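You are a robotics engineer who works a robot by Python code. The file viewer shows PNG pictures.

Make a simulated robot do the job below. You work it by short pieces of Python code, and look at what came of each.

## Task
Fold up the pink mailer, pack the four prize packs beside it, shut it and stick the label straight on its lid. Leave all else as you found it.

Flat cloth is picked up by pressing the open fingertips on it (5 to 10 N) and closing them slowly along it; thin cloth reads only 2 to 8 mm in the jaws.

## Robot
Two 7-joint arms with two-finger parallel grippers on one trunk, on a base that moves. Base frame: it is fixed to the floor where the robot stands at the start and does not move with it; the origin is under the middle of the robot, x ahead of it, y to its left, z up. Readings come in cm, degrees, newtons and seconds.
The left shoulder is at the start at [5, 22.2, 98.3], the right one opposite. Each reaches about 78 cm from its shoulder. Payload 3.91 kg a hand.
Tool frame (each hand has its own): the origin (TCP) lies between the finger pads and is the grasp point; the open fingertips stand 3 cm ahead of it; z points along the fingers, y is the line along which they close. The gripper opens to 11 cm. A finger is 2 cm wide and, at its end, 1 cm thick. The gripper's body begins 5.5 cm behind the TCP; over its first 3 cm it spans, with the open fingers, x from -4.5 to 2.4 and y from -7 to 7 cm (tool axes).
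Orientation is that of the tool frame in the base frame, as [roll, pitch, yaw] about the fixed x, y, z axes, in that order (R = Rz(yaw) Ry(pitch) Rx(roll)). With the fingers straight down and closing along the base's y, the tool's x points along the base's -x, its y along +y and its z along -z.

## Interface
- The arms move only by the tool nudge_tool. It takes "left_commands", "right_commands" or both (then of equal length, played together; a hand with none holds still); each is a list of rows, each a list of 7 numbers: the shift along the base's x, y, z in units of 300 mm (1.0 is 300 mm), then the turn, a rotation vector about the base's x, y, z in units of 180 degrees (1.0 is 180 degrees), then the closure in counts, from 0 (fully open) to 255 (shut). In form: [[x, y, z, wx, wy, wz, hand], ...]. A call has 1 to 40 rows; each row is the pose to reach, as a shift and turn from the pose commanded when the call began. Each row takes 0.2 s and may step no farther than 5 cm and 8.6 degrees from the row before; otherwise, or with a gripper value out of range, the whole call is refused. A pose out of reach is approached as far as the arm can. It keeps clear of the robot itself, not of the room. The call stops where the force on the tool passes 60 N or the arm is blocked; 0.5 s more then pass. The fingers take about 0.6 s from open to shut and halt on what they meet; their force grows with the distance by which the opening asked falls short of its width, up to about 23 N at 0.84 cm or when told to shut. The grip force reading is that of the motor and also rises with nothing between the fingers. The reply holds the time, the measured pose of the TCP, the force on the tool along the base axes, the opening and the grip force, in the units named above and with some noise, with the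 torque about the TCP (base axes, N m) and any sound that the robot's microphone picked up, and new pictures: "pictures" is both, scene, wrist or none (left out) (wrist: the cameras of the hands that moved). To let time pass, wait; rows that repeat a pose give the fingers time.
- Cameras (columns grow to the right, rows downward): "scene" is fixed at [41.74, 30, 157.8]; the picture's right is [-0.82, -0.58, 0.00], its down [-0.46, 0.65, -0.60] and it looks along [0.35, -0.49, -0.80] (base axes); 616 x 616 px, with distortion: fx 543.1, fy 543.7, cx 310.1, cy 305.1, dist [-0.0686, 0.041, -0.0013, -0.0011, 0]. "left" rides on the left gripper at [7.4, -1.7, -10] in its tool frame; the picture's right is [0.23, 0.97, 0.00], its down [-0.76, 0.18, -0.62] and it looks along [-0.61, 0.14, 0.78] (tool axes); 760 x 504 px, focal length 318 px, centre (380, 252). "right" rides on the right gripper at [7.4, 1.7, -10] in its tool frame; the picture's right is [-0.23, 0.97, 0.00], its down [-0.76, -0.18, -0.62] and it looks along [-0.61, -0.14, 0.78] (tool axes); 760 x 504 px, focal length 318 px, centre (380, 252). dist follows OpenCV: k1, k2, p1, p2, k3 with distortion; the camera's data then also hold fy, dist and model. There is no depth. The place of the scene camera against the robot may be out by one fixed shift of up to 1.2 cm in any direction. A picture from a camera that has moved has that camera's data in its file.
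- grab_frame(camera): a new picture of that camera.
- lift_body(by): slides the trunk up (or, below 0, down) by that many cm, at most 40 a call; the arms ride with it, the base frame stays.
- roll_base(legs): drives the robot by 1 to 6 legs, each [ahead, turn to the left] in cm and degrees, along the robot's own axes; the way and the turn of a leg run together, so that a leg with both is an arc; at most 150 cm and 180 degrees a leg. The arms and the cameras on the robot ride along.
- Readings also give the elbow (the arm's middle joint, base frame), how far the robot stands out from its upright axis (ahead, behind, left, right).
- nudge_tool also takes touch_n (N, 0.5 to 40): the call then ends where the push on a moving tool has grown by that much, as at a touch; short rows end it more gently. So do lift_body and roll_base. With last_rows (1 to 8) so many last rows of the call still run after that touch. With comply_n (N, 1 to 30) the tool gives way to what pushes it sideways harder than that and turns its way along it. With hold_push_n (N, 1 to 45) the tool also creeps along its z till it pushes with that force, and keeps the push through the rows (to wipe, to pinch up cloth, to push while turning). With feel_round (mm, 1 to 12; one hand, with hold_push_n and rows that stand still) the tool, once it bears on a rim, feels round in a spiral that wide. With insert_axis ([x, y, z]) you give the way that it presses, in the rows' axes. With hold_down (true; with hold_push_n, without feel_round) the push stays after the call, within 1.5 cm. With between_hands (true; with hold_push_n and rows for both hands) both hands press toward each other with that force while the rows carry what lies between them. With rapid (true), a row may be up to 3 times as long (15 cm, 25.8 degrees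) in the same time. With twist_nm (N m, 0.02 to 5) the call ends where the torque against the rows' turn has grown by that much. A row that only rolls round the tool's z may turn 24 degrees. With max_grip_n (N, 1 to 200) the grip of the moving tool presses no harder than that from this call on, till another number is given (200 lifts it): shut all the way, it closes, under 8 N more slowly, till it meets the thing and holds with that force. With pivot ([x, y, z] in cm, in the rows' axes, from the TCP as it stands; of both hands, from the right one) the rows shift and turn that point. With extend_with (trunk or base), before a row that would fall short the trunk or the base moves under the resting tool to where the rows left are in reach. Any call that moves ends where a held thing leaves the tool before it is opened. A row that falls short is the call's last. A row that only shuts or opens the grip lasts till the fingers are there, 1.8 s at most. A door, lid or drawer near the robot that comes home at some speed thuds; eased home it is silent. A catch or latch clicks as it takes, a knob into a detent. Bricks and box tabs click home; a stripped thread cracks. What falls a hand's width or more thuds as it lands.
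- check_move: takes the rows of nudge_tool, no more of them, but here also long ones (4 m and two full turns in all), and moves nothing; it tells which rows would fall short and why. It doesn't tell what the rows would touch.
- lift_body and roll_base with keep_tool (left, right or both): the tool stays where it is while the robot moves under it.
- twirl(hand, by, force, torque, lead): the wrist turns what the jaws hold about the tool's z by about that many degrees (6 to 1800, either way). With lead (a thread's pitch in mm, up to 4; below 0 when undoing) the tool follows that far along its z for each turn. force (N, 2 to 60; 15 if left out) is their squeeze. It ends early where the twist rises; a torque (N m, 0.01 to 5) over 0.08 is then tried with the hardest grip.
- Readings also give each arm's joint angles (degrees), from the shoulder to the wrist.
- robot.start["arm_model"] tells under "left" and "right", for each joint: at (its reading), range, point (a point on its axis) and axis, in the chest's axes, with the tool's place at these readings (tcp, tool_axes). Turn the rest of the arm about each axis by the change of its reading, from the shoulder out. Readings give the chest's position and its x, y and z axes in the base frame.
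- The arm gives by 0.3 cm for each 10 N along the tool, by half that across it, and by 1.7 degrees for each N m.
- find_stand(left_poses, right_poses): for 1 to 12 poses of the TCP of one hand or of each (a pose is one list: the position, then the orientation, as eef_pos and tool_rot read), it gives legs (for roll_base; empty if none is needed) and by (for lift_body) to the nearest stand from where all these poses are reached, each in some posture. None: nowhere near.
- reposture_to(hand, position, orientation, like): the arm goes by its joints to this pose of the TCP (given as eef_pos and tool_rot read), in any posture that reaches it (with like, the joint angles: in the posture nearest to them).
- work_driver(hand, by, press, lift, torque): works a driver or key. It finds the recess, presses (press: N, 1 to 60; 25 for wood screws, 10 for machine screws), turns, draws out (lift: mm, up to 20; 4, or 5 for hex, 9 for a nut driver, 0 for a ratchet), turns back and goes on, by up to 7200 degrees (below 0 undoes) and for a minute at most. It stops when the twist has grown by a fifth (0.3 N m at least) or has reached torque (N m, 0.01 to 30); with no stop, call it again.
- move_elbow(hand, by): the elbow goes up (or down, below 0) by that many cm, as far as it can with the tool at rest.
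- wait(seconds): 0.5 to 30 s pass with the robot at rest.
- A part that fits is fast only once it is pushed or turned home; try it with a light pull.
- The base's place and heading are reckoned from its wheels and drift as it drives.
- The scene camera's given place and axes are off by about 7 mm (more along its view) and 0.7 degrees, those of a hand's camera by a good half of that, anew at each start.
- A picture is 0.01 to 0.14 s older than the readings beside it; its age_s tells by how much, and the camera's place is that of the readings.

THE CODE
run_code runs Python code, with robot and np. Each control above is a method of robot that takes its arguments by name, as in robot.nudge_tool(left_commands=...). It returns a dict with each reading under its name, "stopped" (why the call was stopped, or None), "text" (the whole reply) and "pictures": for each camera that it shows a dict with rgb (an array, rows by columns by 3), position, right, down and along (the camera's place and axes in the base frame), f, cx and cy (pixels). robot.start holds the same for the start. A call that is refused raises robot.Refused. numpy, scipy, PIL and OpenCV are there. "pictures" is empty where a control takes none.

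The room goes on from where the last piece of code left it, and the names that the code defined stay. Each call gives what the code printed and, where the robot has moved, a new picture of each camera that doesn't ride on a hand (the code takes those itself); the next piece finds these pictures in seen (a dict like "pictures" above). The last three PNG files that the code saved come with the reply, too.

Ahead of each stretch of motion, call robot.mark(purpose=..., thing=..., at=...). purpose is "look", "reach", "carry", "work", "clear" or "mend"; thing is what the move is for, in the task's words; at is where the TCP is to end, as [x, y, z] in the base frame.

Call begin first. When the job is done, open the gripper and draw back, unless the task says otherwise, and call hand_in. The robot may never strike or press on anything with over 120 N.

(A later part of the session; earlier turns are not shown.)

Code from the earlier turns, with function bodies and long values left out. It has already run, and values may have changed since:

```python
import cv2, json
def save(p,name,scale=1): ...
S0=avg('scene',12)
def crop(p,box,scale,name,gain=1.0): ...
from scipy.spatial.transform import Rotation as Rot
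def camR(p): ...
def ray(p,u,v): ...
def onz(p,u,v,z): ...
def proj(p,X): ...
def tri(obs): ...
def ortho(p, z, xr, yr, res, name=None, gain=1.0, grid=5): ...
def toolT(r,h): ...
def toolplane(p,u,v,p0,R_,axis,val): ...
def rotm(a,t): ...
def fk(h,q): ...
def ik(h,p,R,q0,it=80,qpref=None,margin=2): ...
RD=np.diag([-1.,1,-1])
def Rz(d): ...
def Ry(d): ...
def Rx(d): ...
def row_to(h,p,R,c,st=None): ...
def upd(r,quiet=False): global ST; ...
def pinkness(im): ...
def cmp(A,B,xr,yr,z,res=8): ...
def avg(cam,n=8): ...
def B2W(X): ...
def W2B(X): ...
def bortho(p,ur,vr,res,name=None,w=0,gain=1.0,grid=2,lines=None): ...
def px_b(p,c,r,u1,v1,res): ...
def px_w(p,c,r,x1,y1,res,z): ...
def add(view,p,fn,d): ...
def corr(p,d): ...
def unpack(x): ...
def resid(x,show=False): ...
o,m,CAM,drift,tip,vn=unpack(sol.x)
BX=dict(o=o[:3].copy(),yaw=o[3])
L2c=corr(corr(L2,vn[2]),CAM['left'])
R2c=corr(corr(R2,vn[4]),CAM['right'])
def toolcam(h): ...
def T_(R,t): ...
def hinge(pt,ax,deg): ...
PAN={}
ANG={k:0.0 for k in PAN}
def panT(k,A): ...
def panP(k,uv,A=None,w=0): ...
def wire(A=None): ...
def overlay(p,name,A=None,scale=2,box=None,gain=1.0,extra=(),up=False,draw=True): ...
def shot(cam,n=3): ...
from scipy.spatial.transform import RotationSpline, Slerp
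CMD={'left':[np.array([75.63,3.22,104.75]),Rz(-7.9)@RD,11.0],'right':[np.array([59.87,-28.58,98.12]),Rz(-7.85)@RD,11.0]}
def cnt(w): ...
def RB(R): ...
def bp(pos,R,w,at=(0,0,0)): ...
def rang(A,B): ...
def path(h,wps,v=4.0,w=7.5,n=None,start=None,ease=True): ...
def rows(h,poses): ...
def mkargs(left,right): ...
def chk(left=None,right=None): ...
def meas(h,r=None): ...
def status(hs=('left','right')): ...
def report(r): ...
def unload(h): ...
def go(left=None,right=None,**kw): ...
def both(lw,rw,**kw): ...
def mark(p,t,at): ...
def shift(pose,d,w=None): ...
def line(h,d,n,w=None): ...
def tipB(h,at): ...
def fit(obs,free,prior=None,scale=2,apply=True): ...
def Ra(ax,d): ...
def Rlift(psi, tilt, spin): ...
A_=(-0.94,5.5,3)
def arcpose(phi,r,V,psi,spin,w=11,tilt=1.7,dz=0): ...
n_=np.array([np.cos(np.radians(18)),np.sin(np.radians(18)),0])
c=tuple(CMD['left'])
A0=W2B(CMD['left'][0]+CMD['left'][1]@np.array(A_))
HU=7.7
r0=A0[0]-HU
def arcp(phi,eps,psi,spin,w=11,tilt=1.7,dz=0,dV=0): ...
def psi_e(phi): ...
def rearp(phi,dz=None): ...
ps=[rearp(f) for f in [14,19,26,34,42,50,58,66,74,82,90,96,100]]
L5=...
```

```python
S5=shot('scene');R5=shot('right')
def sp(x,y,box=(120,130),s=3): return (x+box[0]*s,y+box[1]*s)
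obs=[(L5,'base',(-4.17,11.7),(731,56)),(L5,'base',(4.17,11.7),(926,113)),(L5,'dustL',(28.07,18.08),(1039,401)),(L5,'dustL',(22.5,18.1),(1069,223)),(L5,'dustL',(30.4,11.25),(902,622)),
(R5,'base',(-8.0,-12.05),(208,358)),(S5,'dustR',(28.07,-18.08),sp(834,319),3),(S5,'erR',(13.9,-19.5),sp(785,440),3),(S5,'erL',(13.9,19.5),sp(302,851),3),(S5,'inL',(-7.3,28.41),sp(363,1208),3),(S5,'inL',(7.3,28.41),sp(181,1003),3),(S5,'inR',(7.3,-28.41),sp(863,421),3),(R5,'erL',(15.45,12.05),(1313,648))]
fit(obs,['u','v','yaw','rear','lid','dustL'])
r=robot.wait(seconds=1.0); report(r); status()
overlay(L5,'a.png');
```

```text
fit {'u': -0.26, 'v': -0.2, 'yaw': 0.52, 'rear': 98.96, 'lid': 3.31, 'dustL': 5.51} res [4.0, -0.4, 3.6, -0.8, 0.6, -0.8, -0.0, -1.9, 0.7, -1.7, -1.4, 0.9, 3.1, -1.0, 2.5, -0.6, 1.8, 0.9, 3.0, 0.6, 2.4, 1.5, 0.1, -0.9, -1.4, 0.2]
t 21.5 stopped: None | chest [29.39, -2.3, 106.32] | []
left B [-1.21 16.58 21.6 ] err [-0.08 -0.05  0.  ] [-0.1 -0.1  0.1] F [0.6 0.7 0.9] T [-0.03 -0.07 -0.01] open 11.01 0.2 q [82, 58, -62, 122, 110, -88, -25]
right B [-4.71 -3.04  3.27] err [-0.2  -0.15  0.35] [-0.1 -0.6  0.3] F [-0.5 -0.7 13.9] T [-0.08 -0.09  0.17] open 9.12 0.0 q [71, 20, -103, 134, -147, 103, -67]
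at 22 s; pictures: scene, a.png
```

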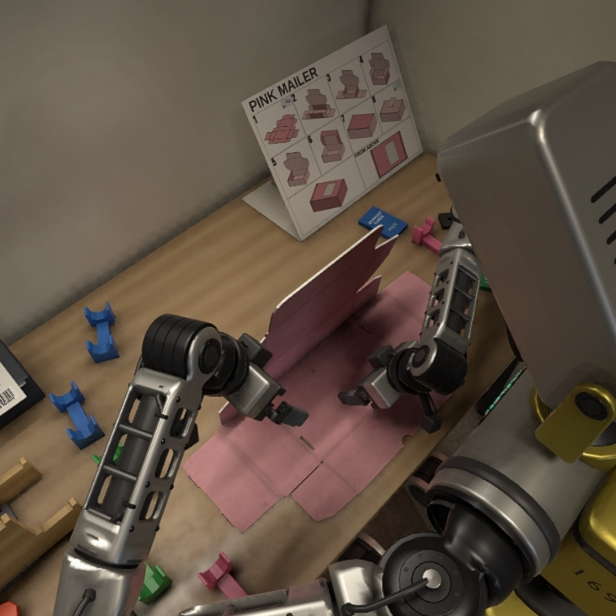

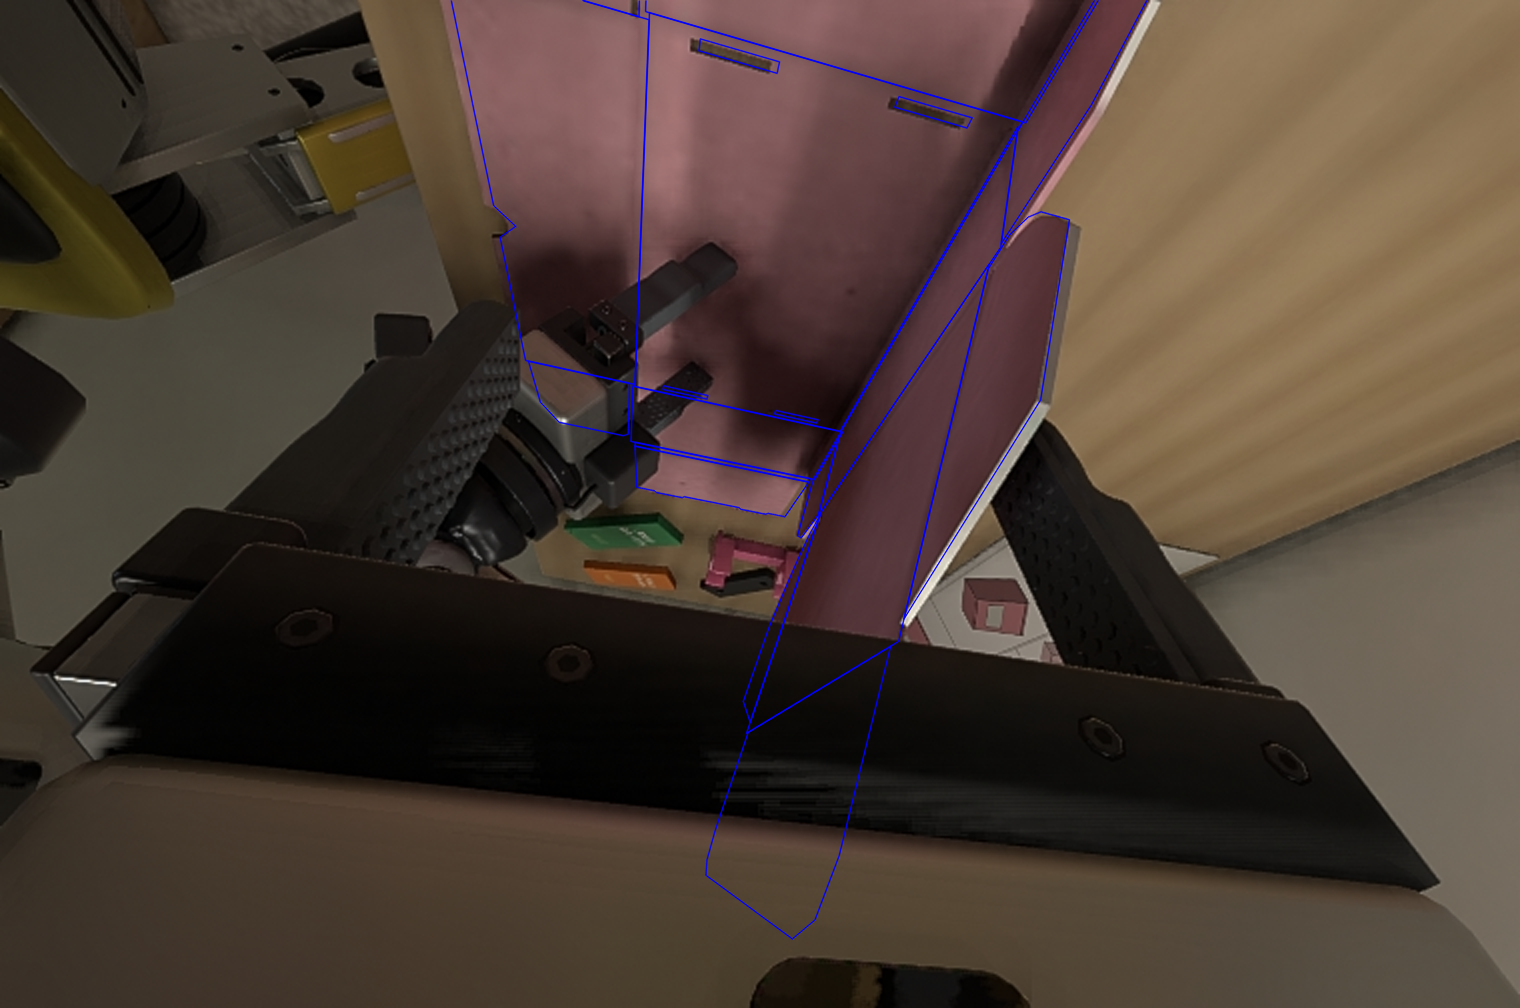

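```python
def shp(p,d): return p
HU=7.7+0.26; A0[1]+=0.2
ps=[rearp(f) for f in [104,110,115,116,113,106,98,90,85]]
if chk(ps):
    r=go(left=ps)
    ANG['rear']=90;ANG['lid']=0;ANG['dustL']=0
    L5=shot('left',3);S5=shot('scene'); overlay(L5,'a.png'); overlay(S5,'b.png',scale=3,box=(120,130,500,560));
```

```text
check: every row is in reach
t 23.8 stopped: None | chest [29.3, -2.37, 106.57] | ["left joints allow a turn about the tool's z of: [140.0, -200.0]"]
left B [ 4.25 16.45 22.09] err [-0.04 -0.04 -0.04] [ 0.   0.2 -0.2] F [ 0.4  0.2 -0.7] T [-0.04  0.04 -0.01] open 11.01 0.1 q [82, 52, -63, 110, 107, -90, -28]
right B [-4.71 -3.04  3.26] err [-0.2  -0.15  0.34] [-0.1 -0.6  0.3] F [ 0.  -0.7 14.6] T [-0.1  -0.09  0.17] open 9.12 0.1 q [71, 20, -104, 134, -147, 103, -67]
at 24 s; pictures: scene, a.png, b.png
```

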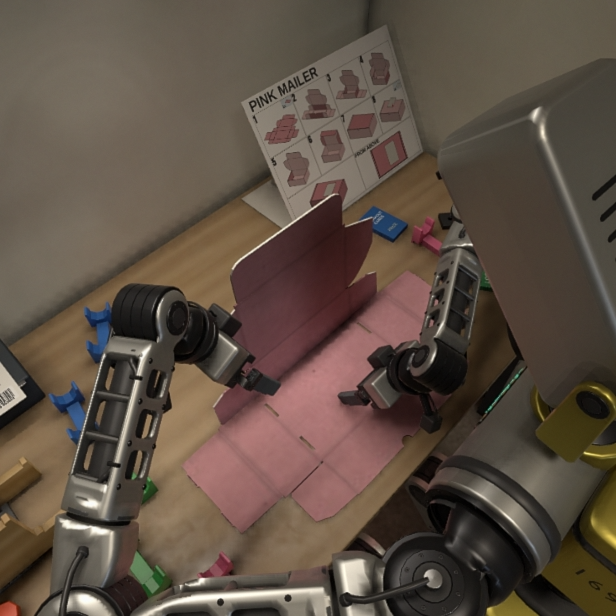

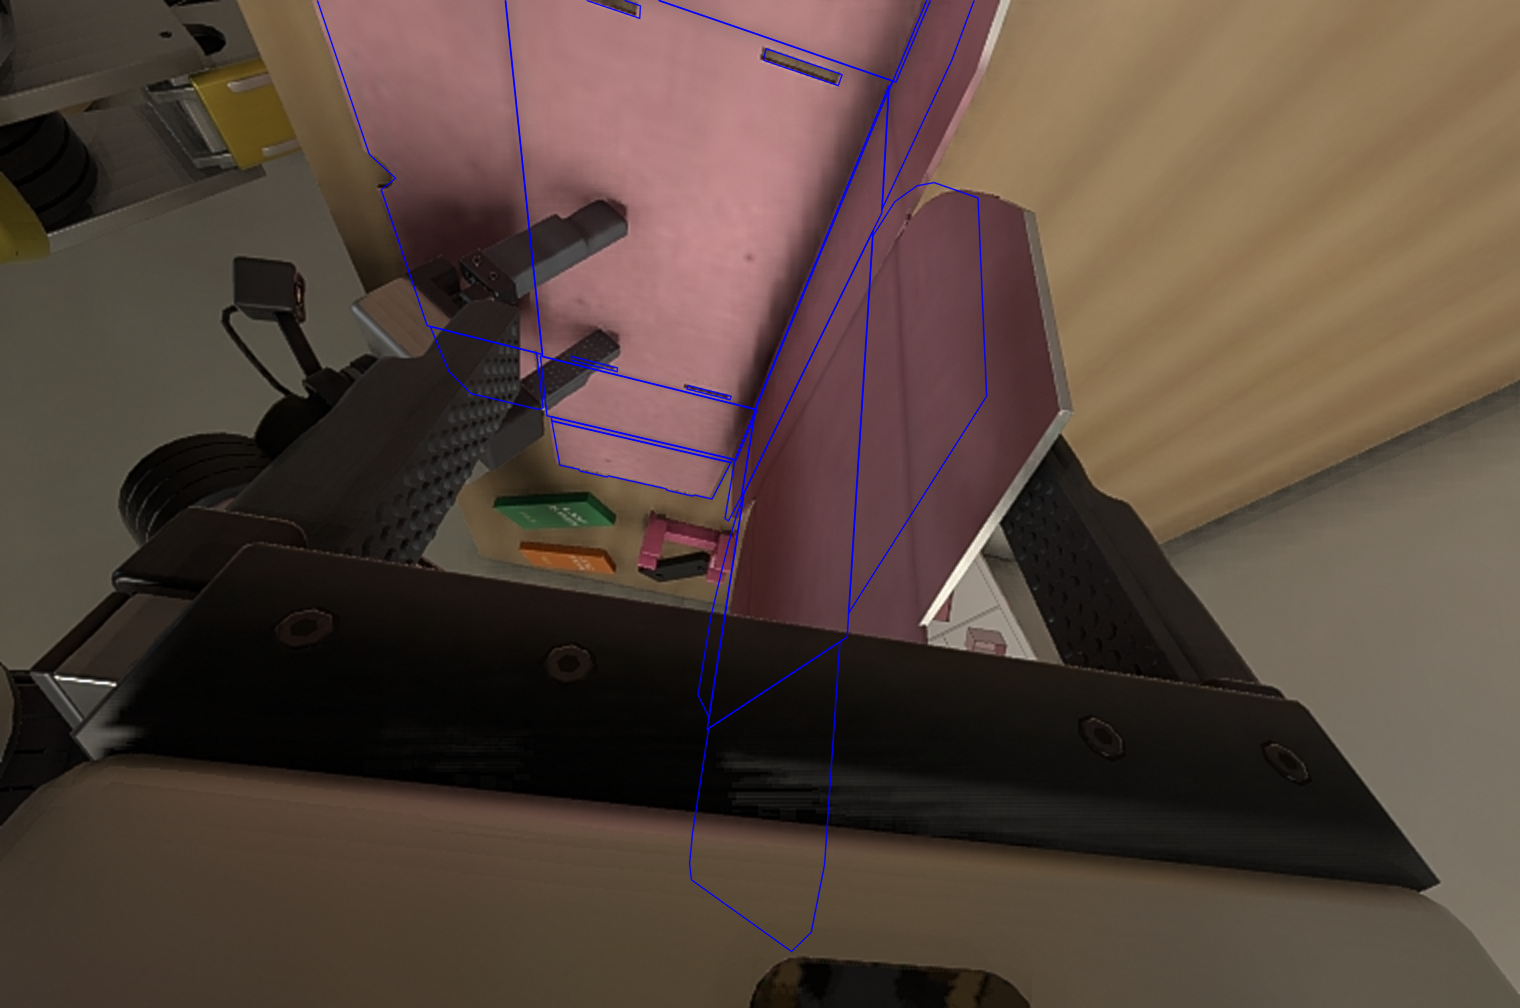

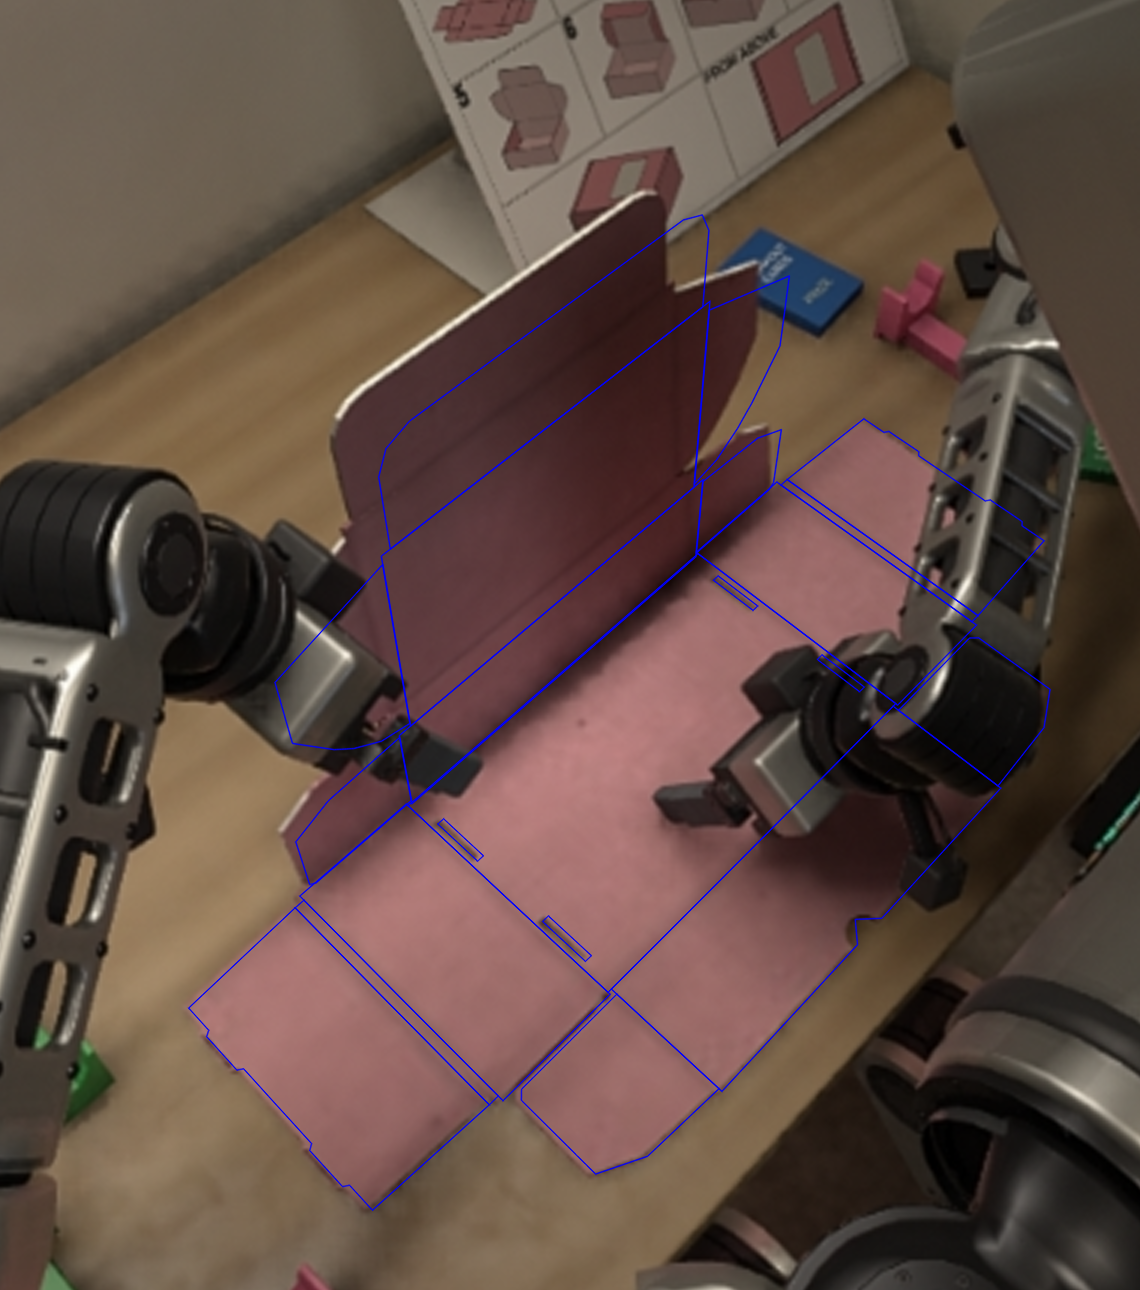

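```python
crop(L5,(440,70,560,330),6,'a.png',1.5)
obs=[(L5,'base',(4.17,11.7),(801,66)),(L5,'dustL',(28.07,18.08),(1059,411)),(L5,'dustL',(22.5,18.1),(1025,211)),(L5,'dustL',(30.4,11.25),(921,622)),(L5,'dustL',(15.95,11.25),(903,231)),(L5,'erL',(15.45,12.05),(908,215))]
fit(obs,['rear','lid','dustL'])
obs+=[(S5,'dustR',(28.07,-18.08),sp(759,265),3),(S5,'erR',(13.9,-19.5),sp(768,429),3),(S5,'erL',(13.9,19.5),sp(282,830),3),(S5,'dustR',(30.4,-11.25),sp(675,293),3)]
fit(obs,['rear','lid','dustL'])
r=robot.wait(seconds=2.0); report(r); status()
```

```text
fit {'rear': 81.74, 'lid': 4.56, 'dustL': 3.07} res [0.7, 0.2, 0.1, 0.7, -0.3, 0.0, -0.3, 0.6, -0.9, 6.0, 0.9, 0.5]
fit {'rear': 81.6, 'lid': 4.73, 'dustL': 3.19} res [0.7, 0.2, 0.1, 0.7, -0.2, 0.0, -0.0, 0.6, -0.7, 6.0, 1.1, 0.5, 0.9, -1.8, 0.6, -2.3, 0.9, 0.4, 1.2, -0.6]
t 25.8 stopped: None | chest [29.31, -2.36, 106.57] | []
left B [ 4.28 16.49 22.14] err [-0.01  0.    0.01] [-0.2  0.1 -0.2] F [0.4 0.3 0. ] T [0.02 0.03 0.03] open 11.01 0.1 q [82, 52, -63, 110, 107, -90, -28]
right B [-4.71 -3.04  3.27] err [-0.2  -0.15  0.35] [-0.1 -0.6  0.3] F [-0.5 -0.6 13.7] T [-0.07 -0.13  0.19] open 9.12 0.0 q [71, 20, -104, 134, -147, 103, -67]
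at 26 s; pictures: scene, a.png
```

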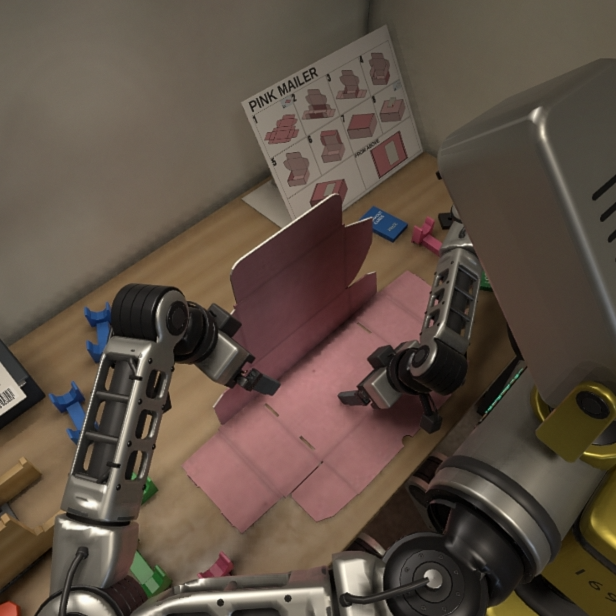

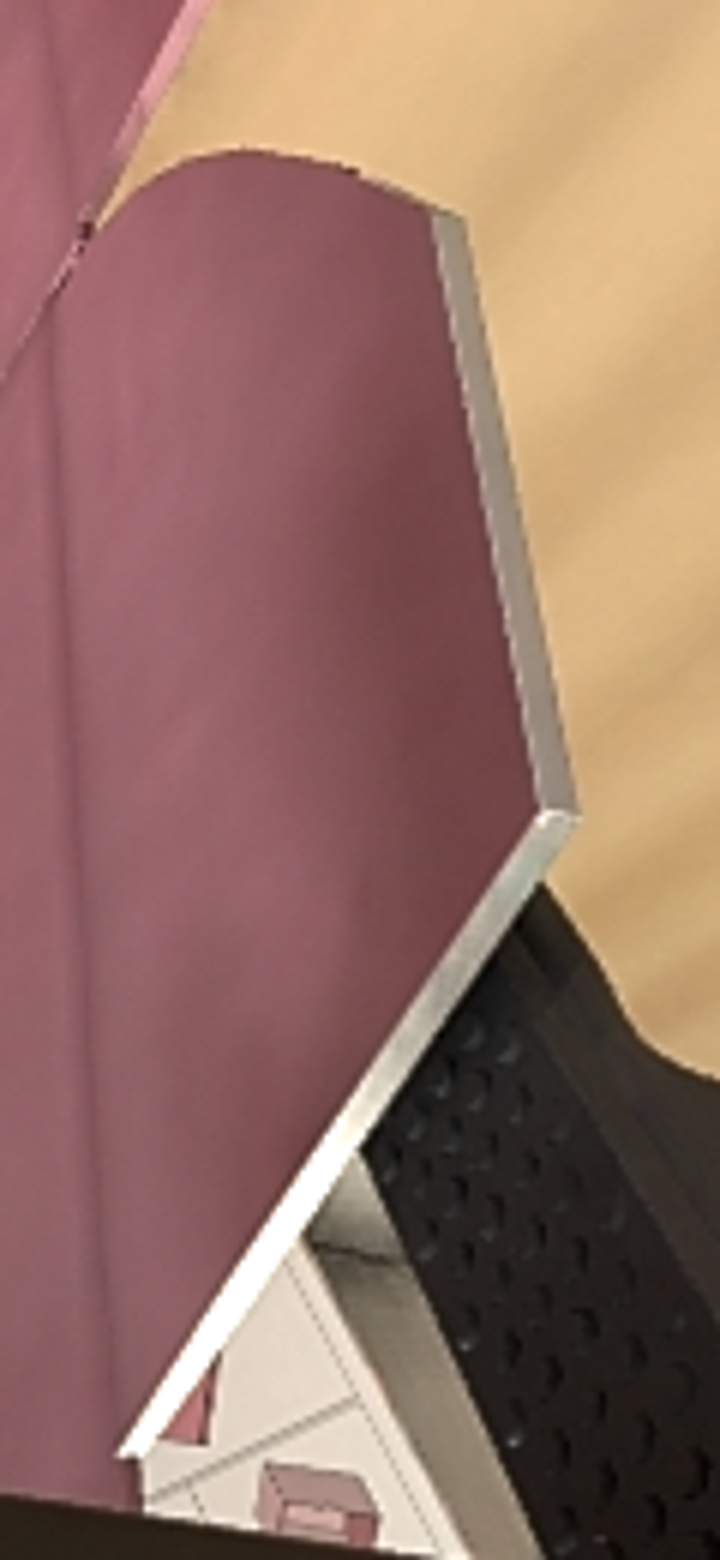

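```python
ps=[rearp(f,dz=-1.6) for f in [81,75,69,64,62]]
if chk(ps):
    r=go(left=ps)
    ANG['rear']=65
    L5=shot('left',3);S5=shot('scene'); overlay(L5,'a.png'); overlay(S5,'b.png',scale=3,box=(120,130,500,560));
```

```text
check: every row is in reach
t 27.2 stopped: None | chest [29.3, -2.36, 106.57] | ["left joints allow a turn about the tool's z of: [140.0, -200.0]"]
left B [12.2  15.86 19.63] err [0.03 0.13 0.13] [-0.1  0.4 -0.1] F [-0.2 -0.   0.6] T [0.01 0.01 0.02] open 11.01 0.2 q [81, 43, -66, 93, 99, -88, -30]
right B [-4.71 -3.04  3.27] err [-0.2  -0.15  0.35] [-0.1 -0.6  0.3] F [-0.8 -1.9 14.6] T [-0.1  -0.12  0.16] open 9.12 0.1 q [71, 20, -104, 134, -147, 103, -67]
at 27 s; pictures: scene, a.png, b.png
```

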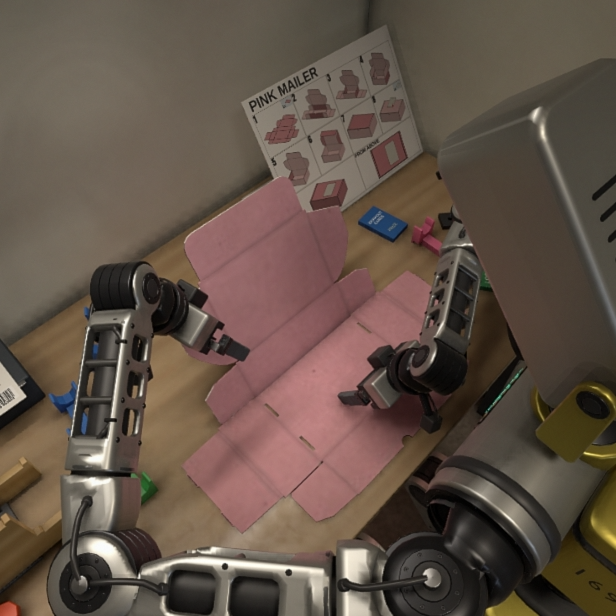

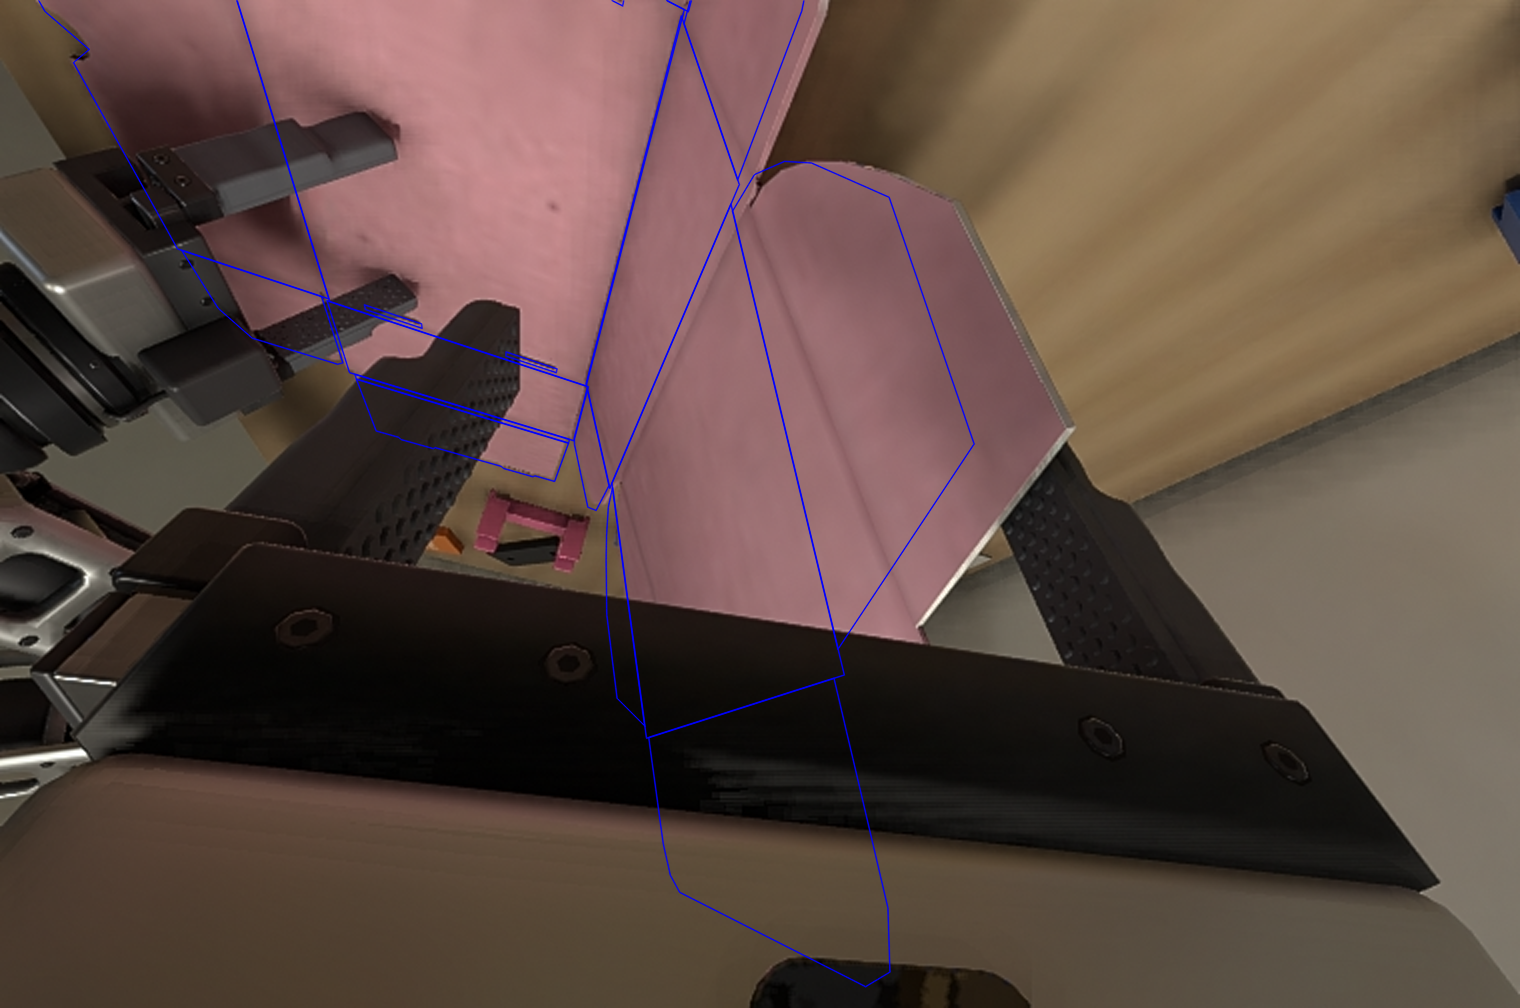

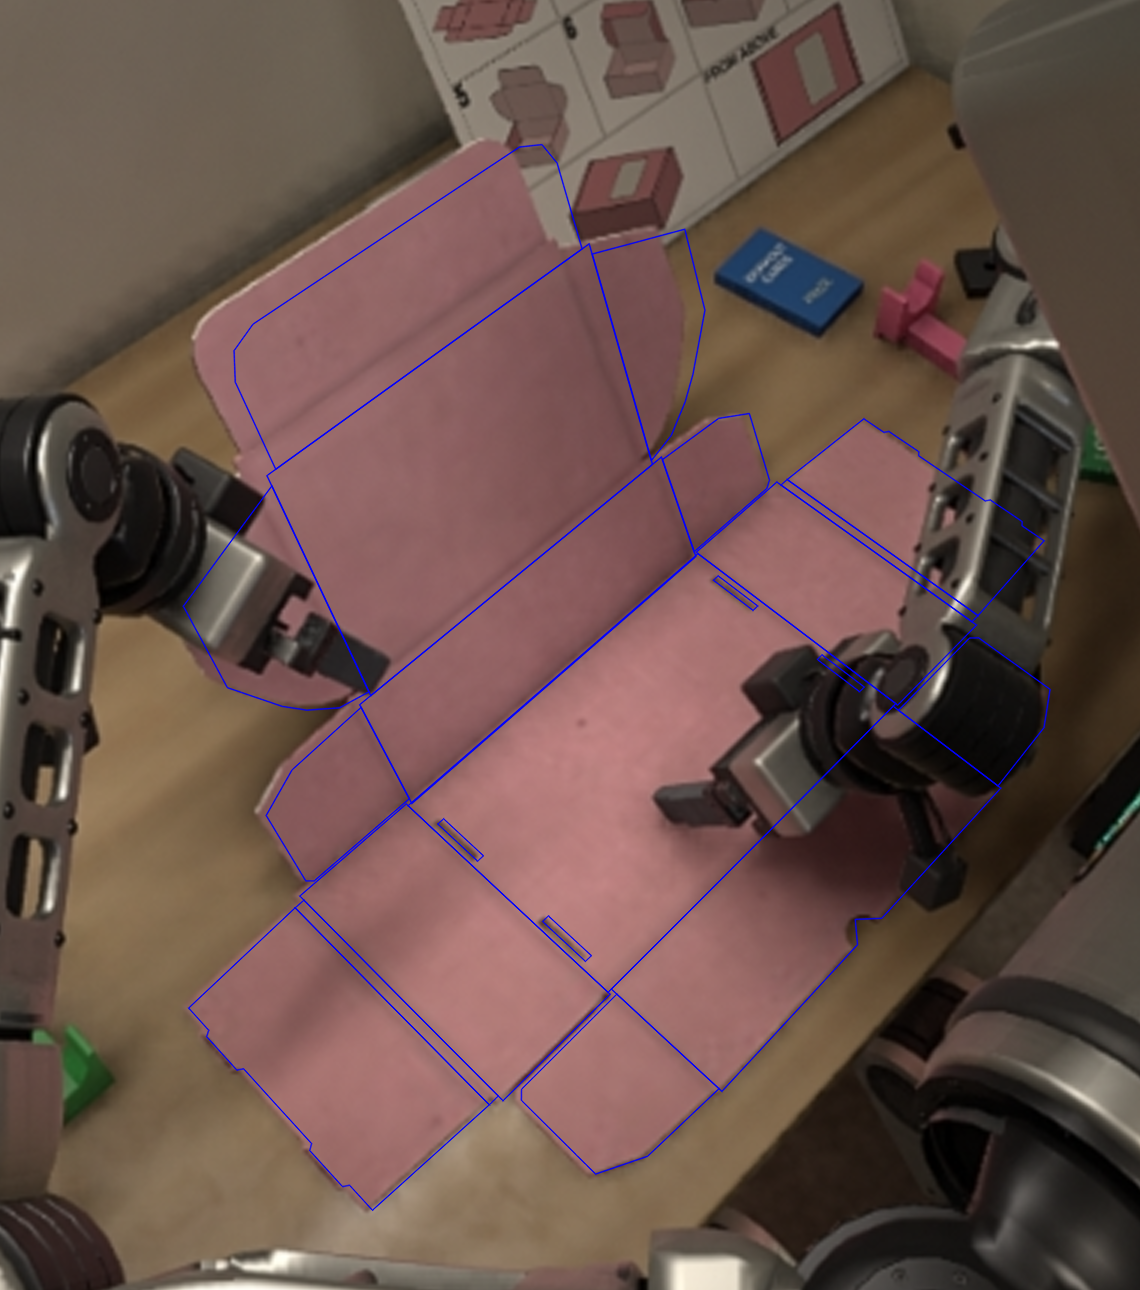

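```python
obs=[(L5,'dustL',(28.07,18.08),(1068,427)),(L5,'dustL',(22.5,18.1),(953,202)),(L5,'dustL',(30.4,11.25),(916,626)),(L5,'dustL',(15.95,11.25),(750,204)),(L5,'erL',(15.45,12.05),(756,180))]
fit(obs,['rear','lid','dustL'])
r=robot.wait(seconds=2.0); report(r); status()
L6=shot('left'); print(np.abs(L6['rgb'].astype(float)-L5['rgb']).mean())
crop(L6,(440,70,560,330),6,'a.png',1.5)
```

```text
fit {'rear': 60.03, 'lid': 2.32, 'dustL': 1.95} res [0.3, 4.1, -0.0, 1.6, 0.1, 1.0, 0.7, 3.9, -0.4, 0.4]
t 29.2 stopped: None | chest [29.3, -2.36, 106.57] | []
left B [12.19 15.85 19.65] err [0.02 0.11 0.15] [-0.   0.3 -0.1] F [0.6 0.7 0.2] T [-0.01  0.02  0.  ] open 11.01 0.1 q [81, 43, -66, 93, 99, -88, -30]
right B [-4.71 -3.04  3.27] err [-0.2  -0.15  0.35] [-0.1 -0.6  0.3] F [ 0.2 -1.1 14.3] T [-0.06 -0.12  0.2 ] open 9.12 0.1 q [71, 20, -104, 134, -147, 103, -67]
2.0095577485380116
at 29 s; pictures: scene, a.png
```

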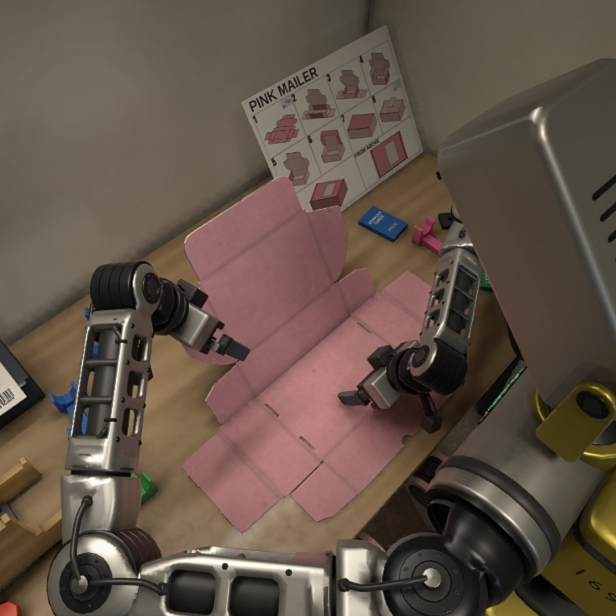

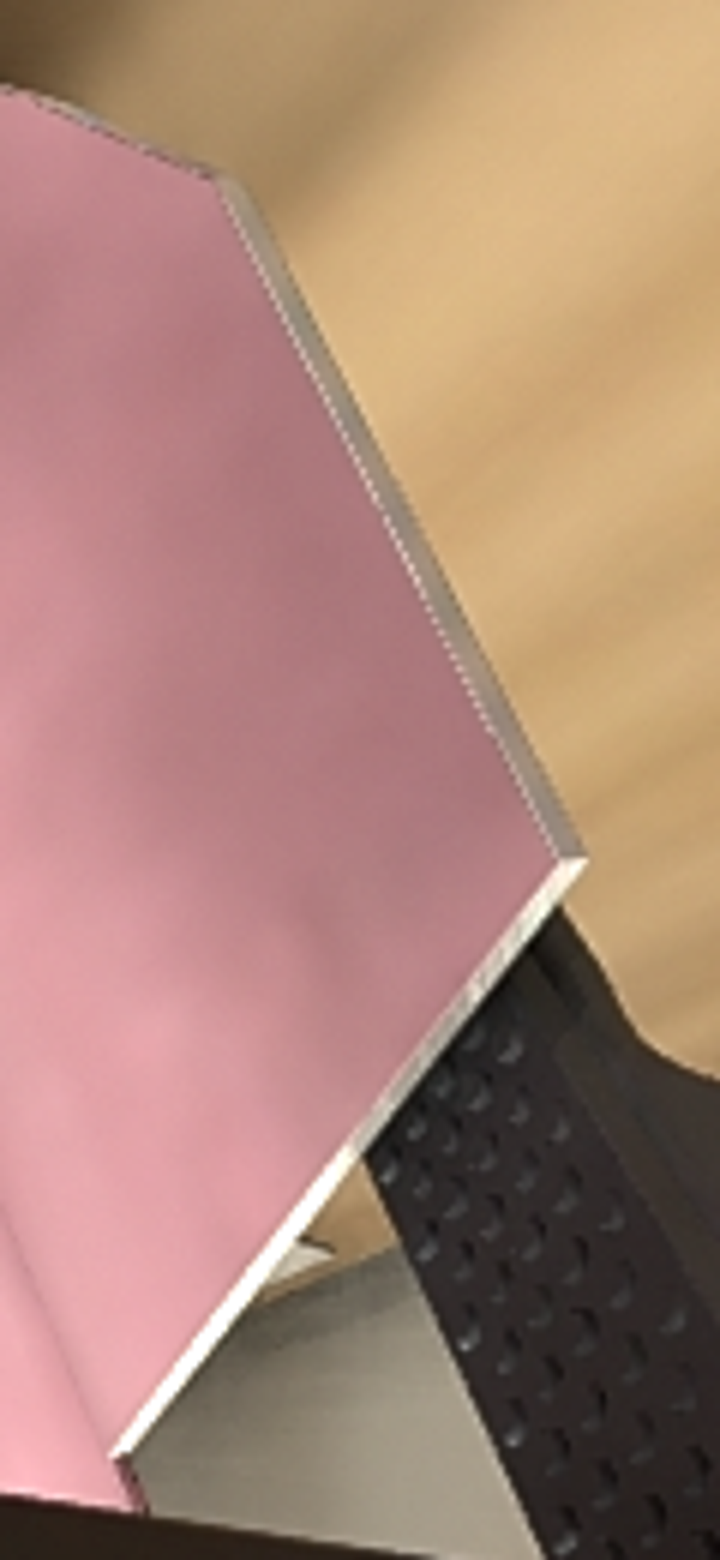

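```python
def gboxes(h,w):
    s=-1 if h=='left' else 1
    B={}
    for n,g in (('f+',1),('f-',-1)):
        a,b=sorted([g*w/2,g*(w/2+0.92)]); B[n]=((-0.95,0.95),(a,b),(0.3,3.0))
        a,b=sorted([g*w/2,g*(w/2+1.5)]); B[n+'b']=((-1.0,1.0),(a,b),(-5.5,0.3))
    B['body']=((-4.5,2.4),(-max(5.6,w/2+1.6),max(5.6,w/2+1.6)),(-8.5,-5.5))
    B['body2']=((-4.6,4.0),(-5.6,5.6),(-13.5,-8.5))
    B['wrist']=((-4.8,4.8),(-4.8,4.8),(-24,-13.5))
    B['cam']=((2.4,10.0),(s*1.7-2.2,s*1.7+2.2),(-13.5,-8.8))
    return B
from matplotlib.path import Path as MPath
_PS={}
for k in PAN:
    poly=np.array(PAN[k][3]); lo=poly.min(0);hi=poly.max(0)
    g=np.array([(u,v) for u in np.arange(lo[0],hi[0],0.4) for v in np.arange(lo[1],hi[1],0.4)]); g=g[MPath(poly).contains_points(g)]
    e=np.vstack([np.linspace(a,b,max(2,int(np.linalg.norm(a-b)/0.25))) for a,b in zip(poly,np.roll(poly,-1,0))])
    _PS[k]=np.vstack([g,e]) if len(g) else e
def boxdist(X,b):
    c=np.array([(l+h)/2 for l,h in b]); hs=np.array([(h-l)/2 for l,h in b]); q=np.abs(X-c)-hs
    return np.linalg.norm(np.maximum(q,0),axis=1)+np.minimum(q.max(1),0)
OBST={}
def clear(h,pose,A=None,thr=0.5,skip=()):
    p,R,w=pose; out=[]; B=gboxes(h,w)
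    pts={k:B2W(panP(k,_PS[k],A,w=-0.075)) for k in PAN if k not in skip}; pts.update(OBST)
    for k,X in pts.items():
        X=(X-p)@R
        for n,b in B.items():
            d=boxdist(X,b).min()
            if d<thr: out.append(f'{n}/{k}:{d:.1f}')
    for n,b in B.items():
        z=min((R@np.array([x,y,zz])+p)[2] for x in b[0] for y in b[1] for zz in b[2])-(BX['o'][2]-0.15)
        if z<thr: out.append(f'{n}/table:{z:.1f}')
    return ' '.join(out)
def blob(c,size,yaw=0,z0=75.93):
    g=np.array([(x,y,z) for x in np.linspace(-.5,.5,int(size[0]/0.7)+2) for y in np.linspace(-.5,.5,int(size[1]/0.7)+2) for z in np.linspace(0,1,int(size[2]/0.7)+2)])*size
    return g@Rz(yaw).T+[c[0],c[1],z0]
S0c=corr(S0,CAM['scene'])
ortho(S0c,76,(35,115),(-75,60),11,'a.png',1.2)
# heights of the cradles
print(tri([(S0c,861/2,436/2),(R2c,553/2,531/2)]), tri([(S0c,920/2,474/2),(R2c,422/2,430/2)]))
```

```text
Traceback (most recent call last):
  File "code32", line 13, in <module>
    from matplotlib.path import Path as MPath
ModuleNotFoundError: No module named 'matplotlib'
at 29 s; pictures: none, as the robot has not moved
```

```python
_PS={}
for k in PAN:
    poly=np.array(PAN[k][3]); lo=poly.min(0);hi=poly.max(0)
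    g=np.array([(u,v) for u in np.arange(lo[0],hi[0],0.4) for v in np.arange(lo[1],hi[1],0.4) if cv2.pointPolygonTest(poly.astype(np.float32),(float(u),float(v)),False)>0])
    e=np.vstack([np.linspace(a,b,max(2,int(np.linalg.norm(a-b)/0.25))) for a,b in zip(poly,np.roll(poly,-1,0))])
    _PS[k]=np.vstack([g,e]) if len(g) else e
def boxdist(X,b):
    c=np.array([(l+h)/2 for l,h in b]); hs=np.array([(h-l)/2 for l,h in b]); q=np.abs(X-c)-hs
    return np.linalg.norm(np.maximum(q,0),axis=1)+np.minimum(q.max(1),0)
OBST={}
def clear(h,pose,A=None,thr=0.5,skip=()):
    p,R,w=pose; out=[]; B=gboxes(h,w)
    pts={k:B2W(panP(k,_PS[k],A,w=-0.075)) for k in PAN if k not in skip}; pts.update({k:v for k,v in OBST.items() if k not in skip})
    for k,X in pts.items():
        X=(X-p)@R
        for n,b in B.items():
            d=boxdist(X,b).min()
            if d<thr: out.append(f'{n}/{k}:{d:.1f}')
    for n,b in B.items():
        z=min((R@np.array([x,y,zz])+p)[2] for x in b[0] for y in b[1] for zz in b[2])-75.95
        if z<thr and 'table' not in skip: out.append(f'{n}/table:{z:.1f}')
    return ' '.join(out)
def blob(c,size,yaw=0,z0=75.95):
    g=np.array([(x,y,z) for x in np.linspace(-.5,.5,int(size[0]/0.7)+2) for y in np.linspace(-.5,.5,int(size[1]/0.7)+2) for z in np.linspace(0,1,int(size[2]/0.7)+2)])*size
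    return g@Rz(yaw).T+[c[0],c[1],z0]
S0c=corr(S0,CAM['scene'])
ortho(S0c,76,(35,115),(-75,60),11,'a.png',1.2)
print(tri([(S0c,861/2,436/2),(R2c,553/2,531/2)]), tri([(S0c,920/2,474/2),(R2c,422/2,430/2)]))
print('card',onz(S0c,302,240,76),onz(S0c,423,151,76),tri([(S0c,302,240),(L2c,215/2,353/2)]))
for uv in [(242,102),(386,25)]:
    print([W2B(onz(S0c,*uv,z)).round(1) for z in (95,98,101,104)])
print(W2B(onz(S0c,302,240,76)),W2B(onz(S0c,423,151,76)),W2B(onz(S0c,242,199,76)))
```

```text
(array([ 66.3186194 , -39.98088045,  88.60624025]), [0.56, 0.56]) (array([ 61.95141474, -45.82912932,  82.51218837]), [0.27, 0.27])
card [ 90.08853285 -31.74288961  76.        ] [ 83.92749094 -73.19339698  76.        ] (array([ 92.23511679, -34.64908456,  72.01275889]), [0.17, 0.17])
[array([ 52.1, -26. ,  18.9]), array([ 48.3, -23.1,  21.9]), array([ 44.5, -20.2,  24.9]), array([ 40.7, -17.3,  27.9])]
[array([ 51.9, -72.8,  18.9]), array([ 48.1, -67.7,  21.9]), array([ 44.4, -62.6,  24.9]), array([ 40.6, -57.6,  27.9])]
[ 28.28790213 -19.33362791  -0.08033797] [ 28.24062647 -61.23948387  -0.08033797] [ 46.98227612 -18.91404258  -0.08033797]
at 29 s; pictures: a.png
```

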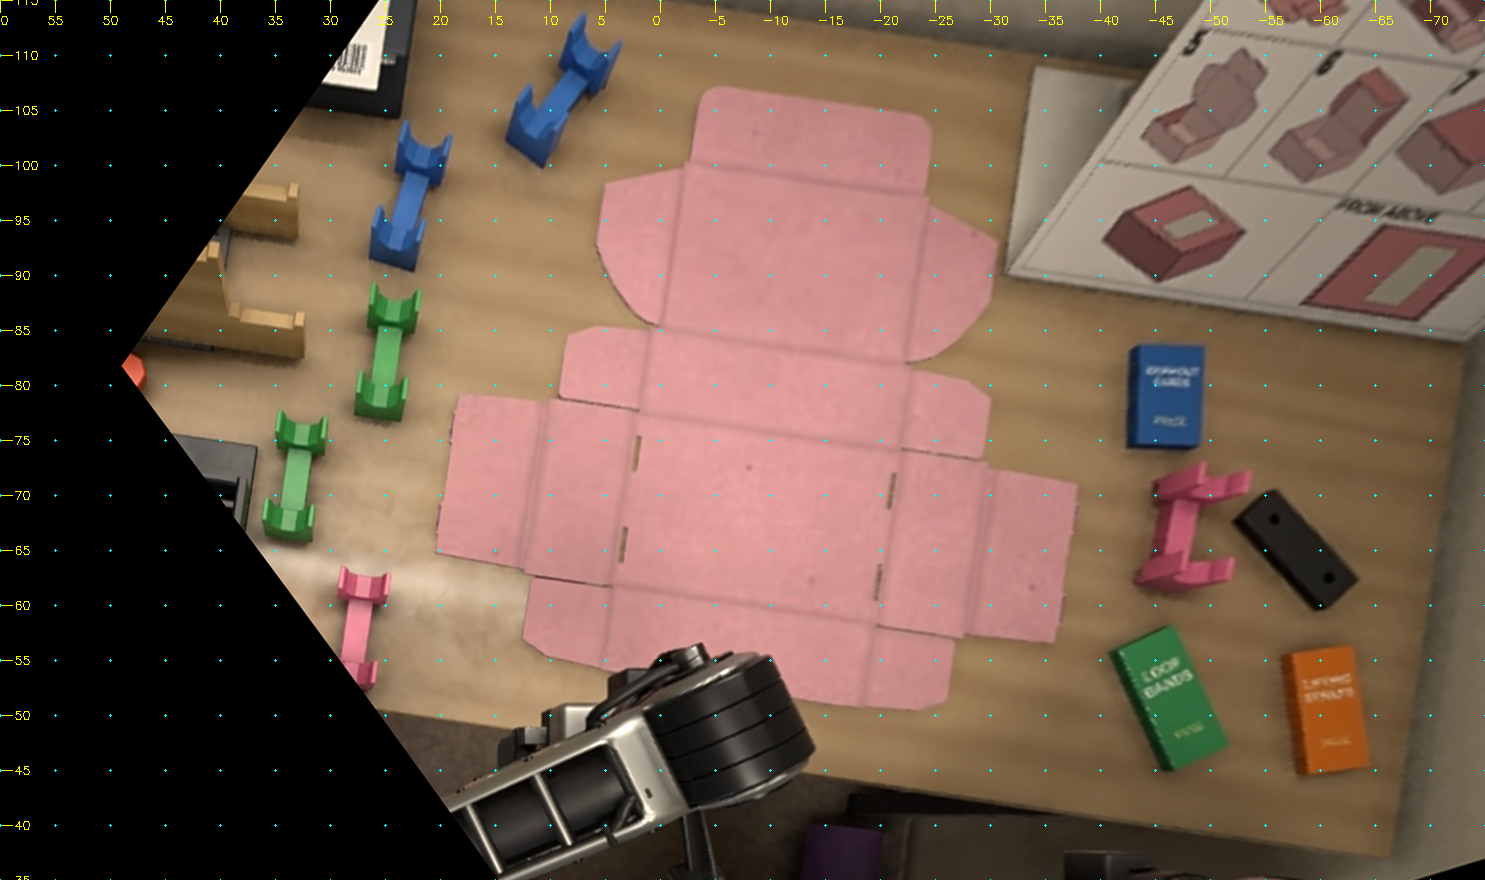

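```python
OBST={'pinkR':blob((66.7,-46.3),(10.3,5.6,6.0),-9),'pinkL':blob((57.7,27.7),(10.3,4.8,5.5),-6),'green1':blob((71,33.5),(10.3,5,5.5),-8),'green2':blob((82.2,24.8),(10.5,5,5.5),-8),
'blue1':blob((95.8,23),(10.5,5,5.5),-13),'blue2':blob((105.3,9.3),(10.5,5,5.5),-31),
'packG':blob((51.5,-45.7),(11.8,6.3,1.8),25),'packO':blob((50.6,-59.5),(11.3,6.3,2.0),7),'packB':blob((78.8,-45.5),(9.2,6.4,1.3),0),
'card':B2W(np.array([(28.3+15.1*t,v,25.8*t) for t in np.linspace(0,1,30) for v in np.linspace(-19.3,-61.2,42)])),
'wood1':np.vstack([blob((83.5,38),(1.5,11,5),-8),blob((94.5,38),(1.5,11,5),-8),blob((85,50),(1.5,14,14),-8),blob((96,50),(1.5,14,14),-8)])}
Rh2=Rx(25)@Rz(-90)@RD; print(Rh2.round(2))
hold2=bp([0,-24.5,0.5],Rh2,9.5,at=(-0.94,0,3))
c=tuple(CMD['right'])
rw=[shift(c,[0.3,-0.5,2.5]),(shift(hold2,[-1,5,4])[0],Slerp([0,1],Rot.from_matrix([c[1],hold2[1]]))(0.8).as_matrix(),9.5),hold2]
b=path('right',rw); print(len(b))
for q in b: print(W2B(q[0]).round(1),clear('right',q))
chk(None,b)
def overp(phi):
    r=np.interp(phi,[60,90,130,180],[20.0,19.3,18,17.5]); w=np.interp(phi,[90,130,160],[11,7,5])
    if phi<=90:
        rr=21.15; U=7.95+rr*np.cos(np.radians(phi)); z=rr*np.sin(np.radians(phi))-1.7
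    else:
        U=7.95+r*np.cos(np.radians(phi)); z=r*np.sin(np.radians(phi))+np.interp(phi,[90,180],[0.1,0.9])
    R=Rlift(np.interp(phi,[62,90],[10,0]),np.interp(phi,[100,180],[1.7,20]),np.interp(phi,[110,180],[25,15]))
    return bp([U,14.55,z],R,w,at=(-0.94,w/2,3))
ps=[overp(f) for f in [66,74,83,92,101,110,119,128,137,146,154,161,167,171]]
for f,q in zip([66,74,83,92,101,110,119,128,137,146,154,161,167,171],ps):
    A=dict(ANG,rear=f-3,lid=4,dustL=4); print(f,W2B(q[0]).round(1),clear('left',q,A),'|',clear('right',hold2,A,skip=('table','inR')))
chk(ps,[hold2])
```

```text
[[-0.    1.    0.  ]
 [ 0.91  0.    0.42]
 [ 0.42  0.   -0.91]]
16
[-4.3 -3.2  5. ] 
[-4.  -4.   5.7] 
[-3.7 -5.2  6.2] 
[-3.5 -6.4  6.5] 
[-3.2 -7.8  6.8] 
[-2.9 -9.3  7.1] 
[ -2.6 -10.8   7.2] 
[ -2.4 -12.4   7.4] 
[ -2.1 -14.    7.5] 
[ -1.8 -15.7   7.6] 
[ -1.5 -17.4   7.6] 
[ -1.2 -19.1   7.6] 
[ -0.8 -20.7   7.4] 
[ -0.5 -22.5   6.1] 
[ -0.2 -24.1   4.5] 
[  0.  -24.9   3.6] 
check: every row is in reach
66 [10.9 15.8 20.1] f+/dustL:0.1 | 
74 [ 8.2 16.1 21.1] f+/dustL:0.2 | 
83 [ 5.  16.4 21.8] f+/dustL:0.2 | 
92 [ 1.9 16.7 21.8] f+/dustL:0.1 | 
101 [-0.5 16.7 21.3] f+/dustL:0.1 | 
110 [-2.8 16.7 20.4] f+/dustL:0.1 | 
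119 [-4.7 16.6 19.2] f+/dustL:0.0 | 
128 [-6.4 16.6 17.6] f+/dustL:0.1 | 
137 [-7.9 16.5 15.7] f+/dustL:0.2 | 
146 [-9.2 16.5 13.6] f+/dustL:0.2 | 
154 [-10.   16.4  11.6] f+/dustL:0.3 | 
161 [-10.5  16.4   9.6] f+/dustL:0.3 | 
167 [-10.9  16.3   8. ] f+/dustL:0.3 | 
171 [-11.   16.3   6.8] f+/dustL:0.3 | 
check: every row is in reach
at 29 s; pictures: scene
```

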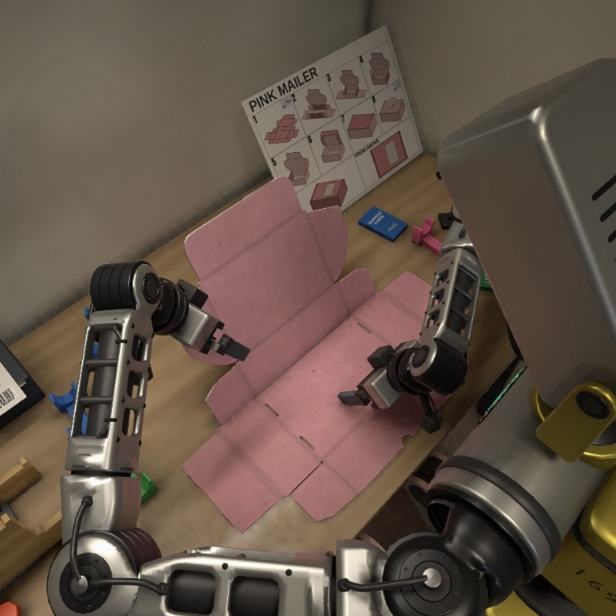

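```python
mark('reach','pink mailer',hold2[0])
r=go(right=b)
c=tuple(CMD['right'])
r=go(right=[c]*5,hold_push_n=14,insert_axis=[0,0,-1],hold_down=True)
print('tip',tipB('right',(-0.94,0,3)).round(2))
L5=shot('left');S5=shot('scene'); overlay(L5,'a.png'); overlay(S5,'b.png',scale=3,box=(120,130,500,560));
```

```text
t 32.8 stopped: None | chest [29.43, -2.34, 106.07] | ["right joints allow a turn about the tool's z of: [230.0, -110.0]"]
left B [12.28 15.73 19.3 ] err [ 0.11 -0.   -0.2 ] [-0.1  0.4 -0.1] F [-0.1  0.4  0.1] T [-0.01 -0.02  0.  ] open 11.01 0.1 q [83, 44, -67, 93, 100, -87, -30]
right B [ -0.25 -25.04   3.26] err [-0.13 -0.06 -0.18] [ 0.   0.  -0.1] F [0.3 0.1 0.3] T [-0.02  0.03 -0.02] open 9.47 0.1 q [62, 78, -78, 117, -81, 64, -56]
t 33.9 stopped: None | chest [29.24, -2.19, 106.21] | ["right joints allow a turn about the tool's z of: [230.0, -110.0]"]
left B [12.22 15.79 19.41] err [ 0.05  0.06 -0.09] [-0.2  0.3 -0.1] F [ 0.6 -0.6 -0.1] T [ 0.01 -0.01  0.  ] open 11.01 0.1 q [83, 44, -67, 93, 100, -87, -30]
right B [ -0.24 -25.04   3.21] err [-0.05 -0.09  0.37] [ 0.1 -0.  -0. ] F [-3.2 -0.9 13.4] T [-0.01  0.15  0.04] open 9.48 0.8 q [62, 78, -78, 116, -81, 64, -57]
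tip [ -0.24 -24.62   0.09]
at 34 s; pictures: scene, a.png, b.png
```

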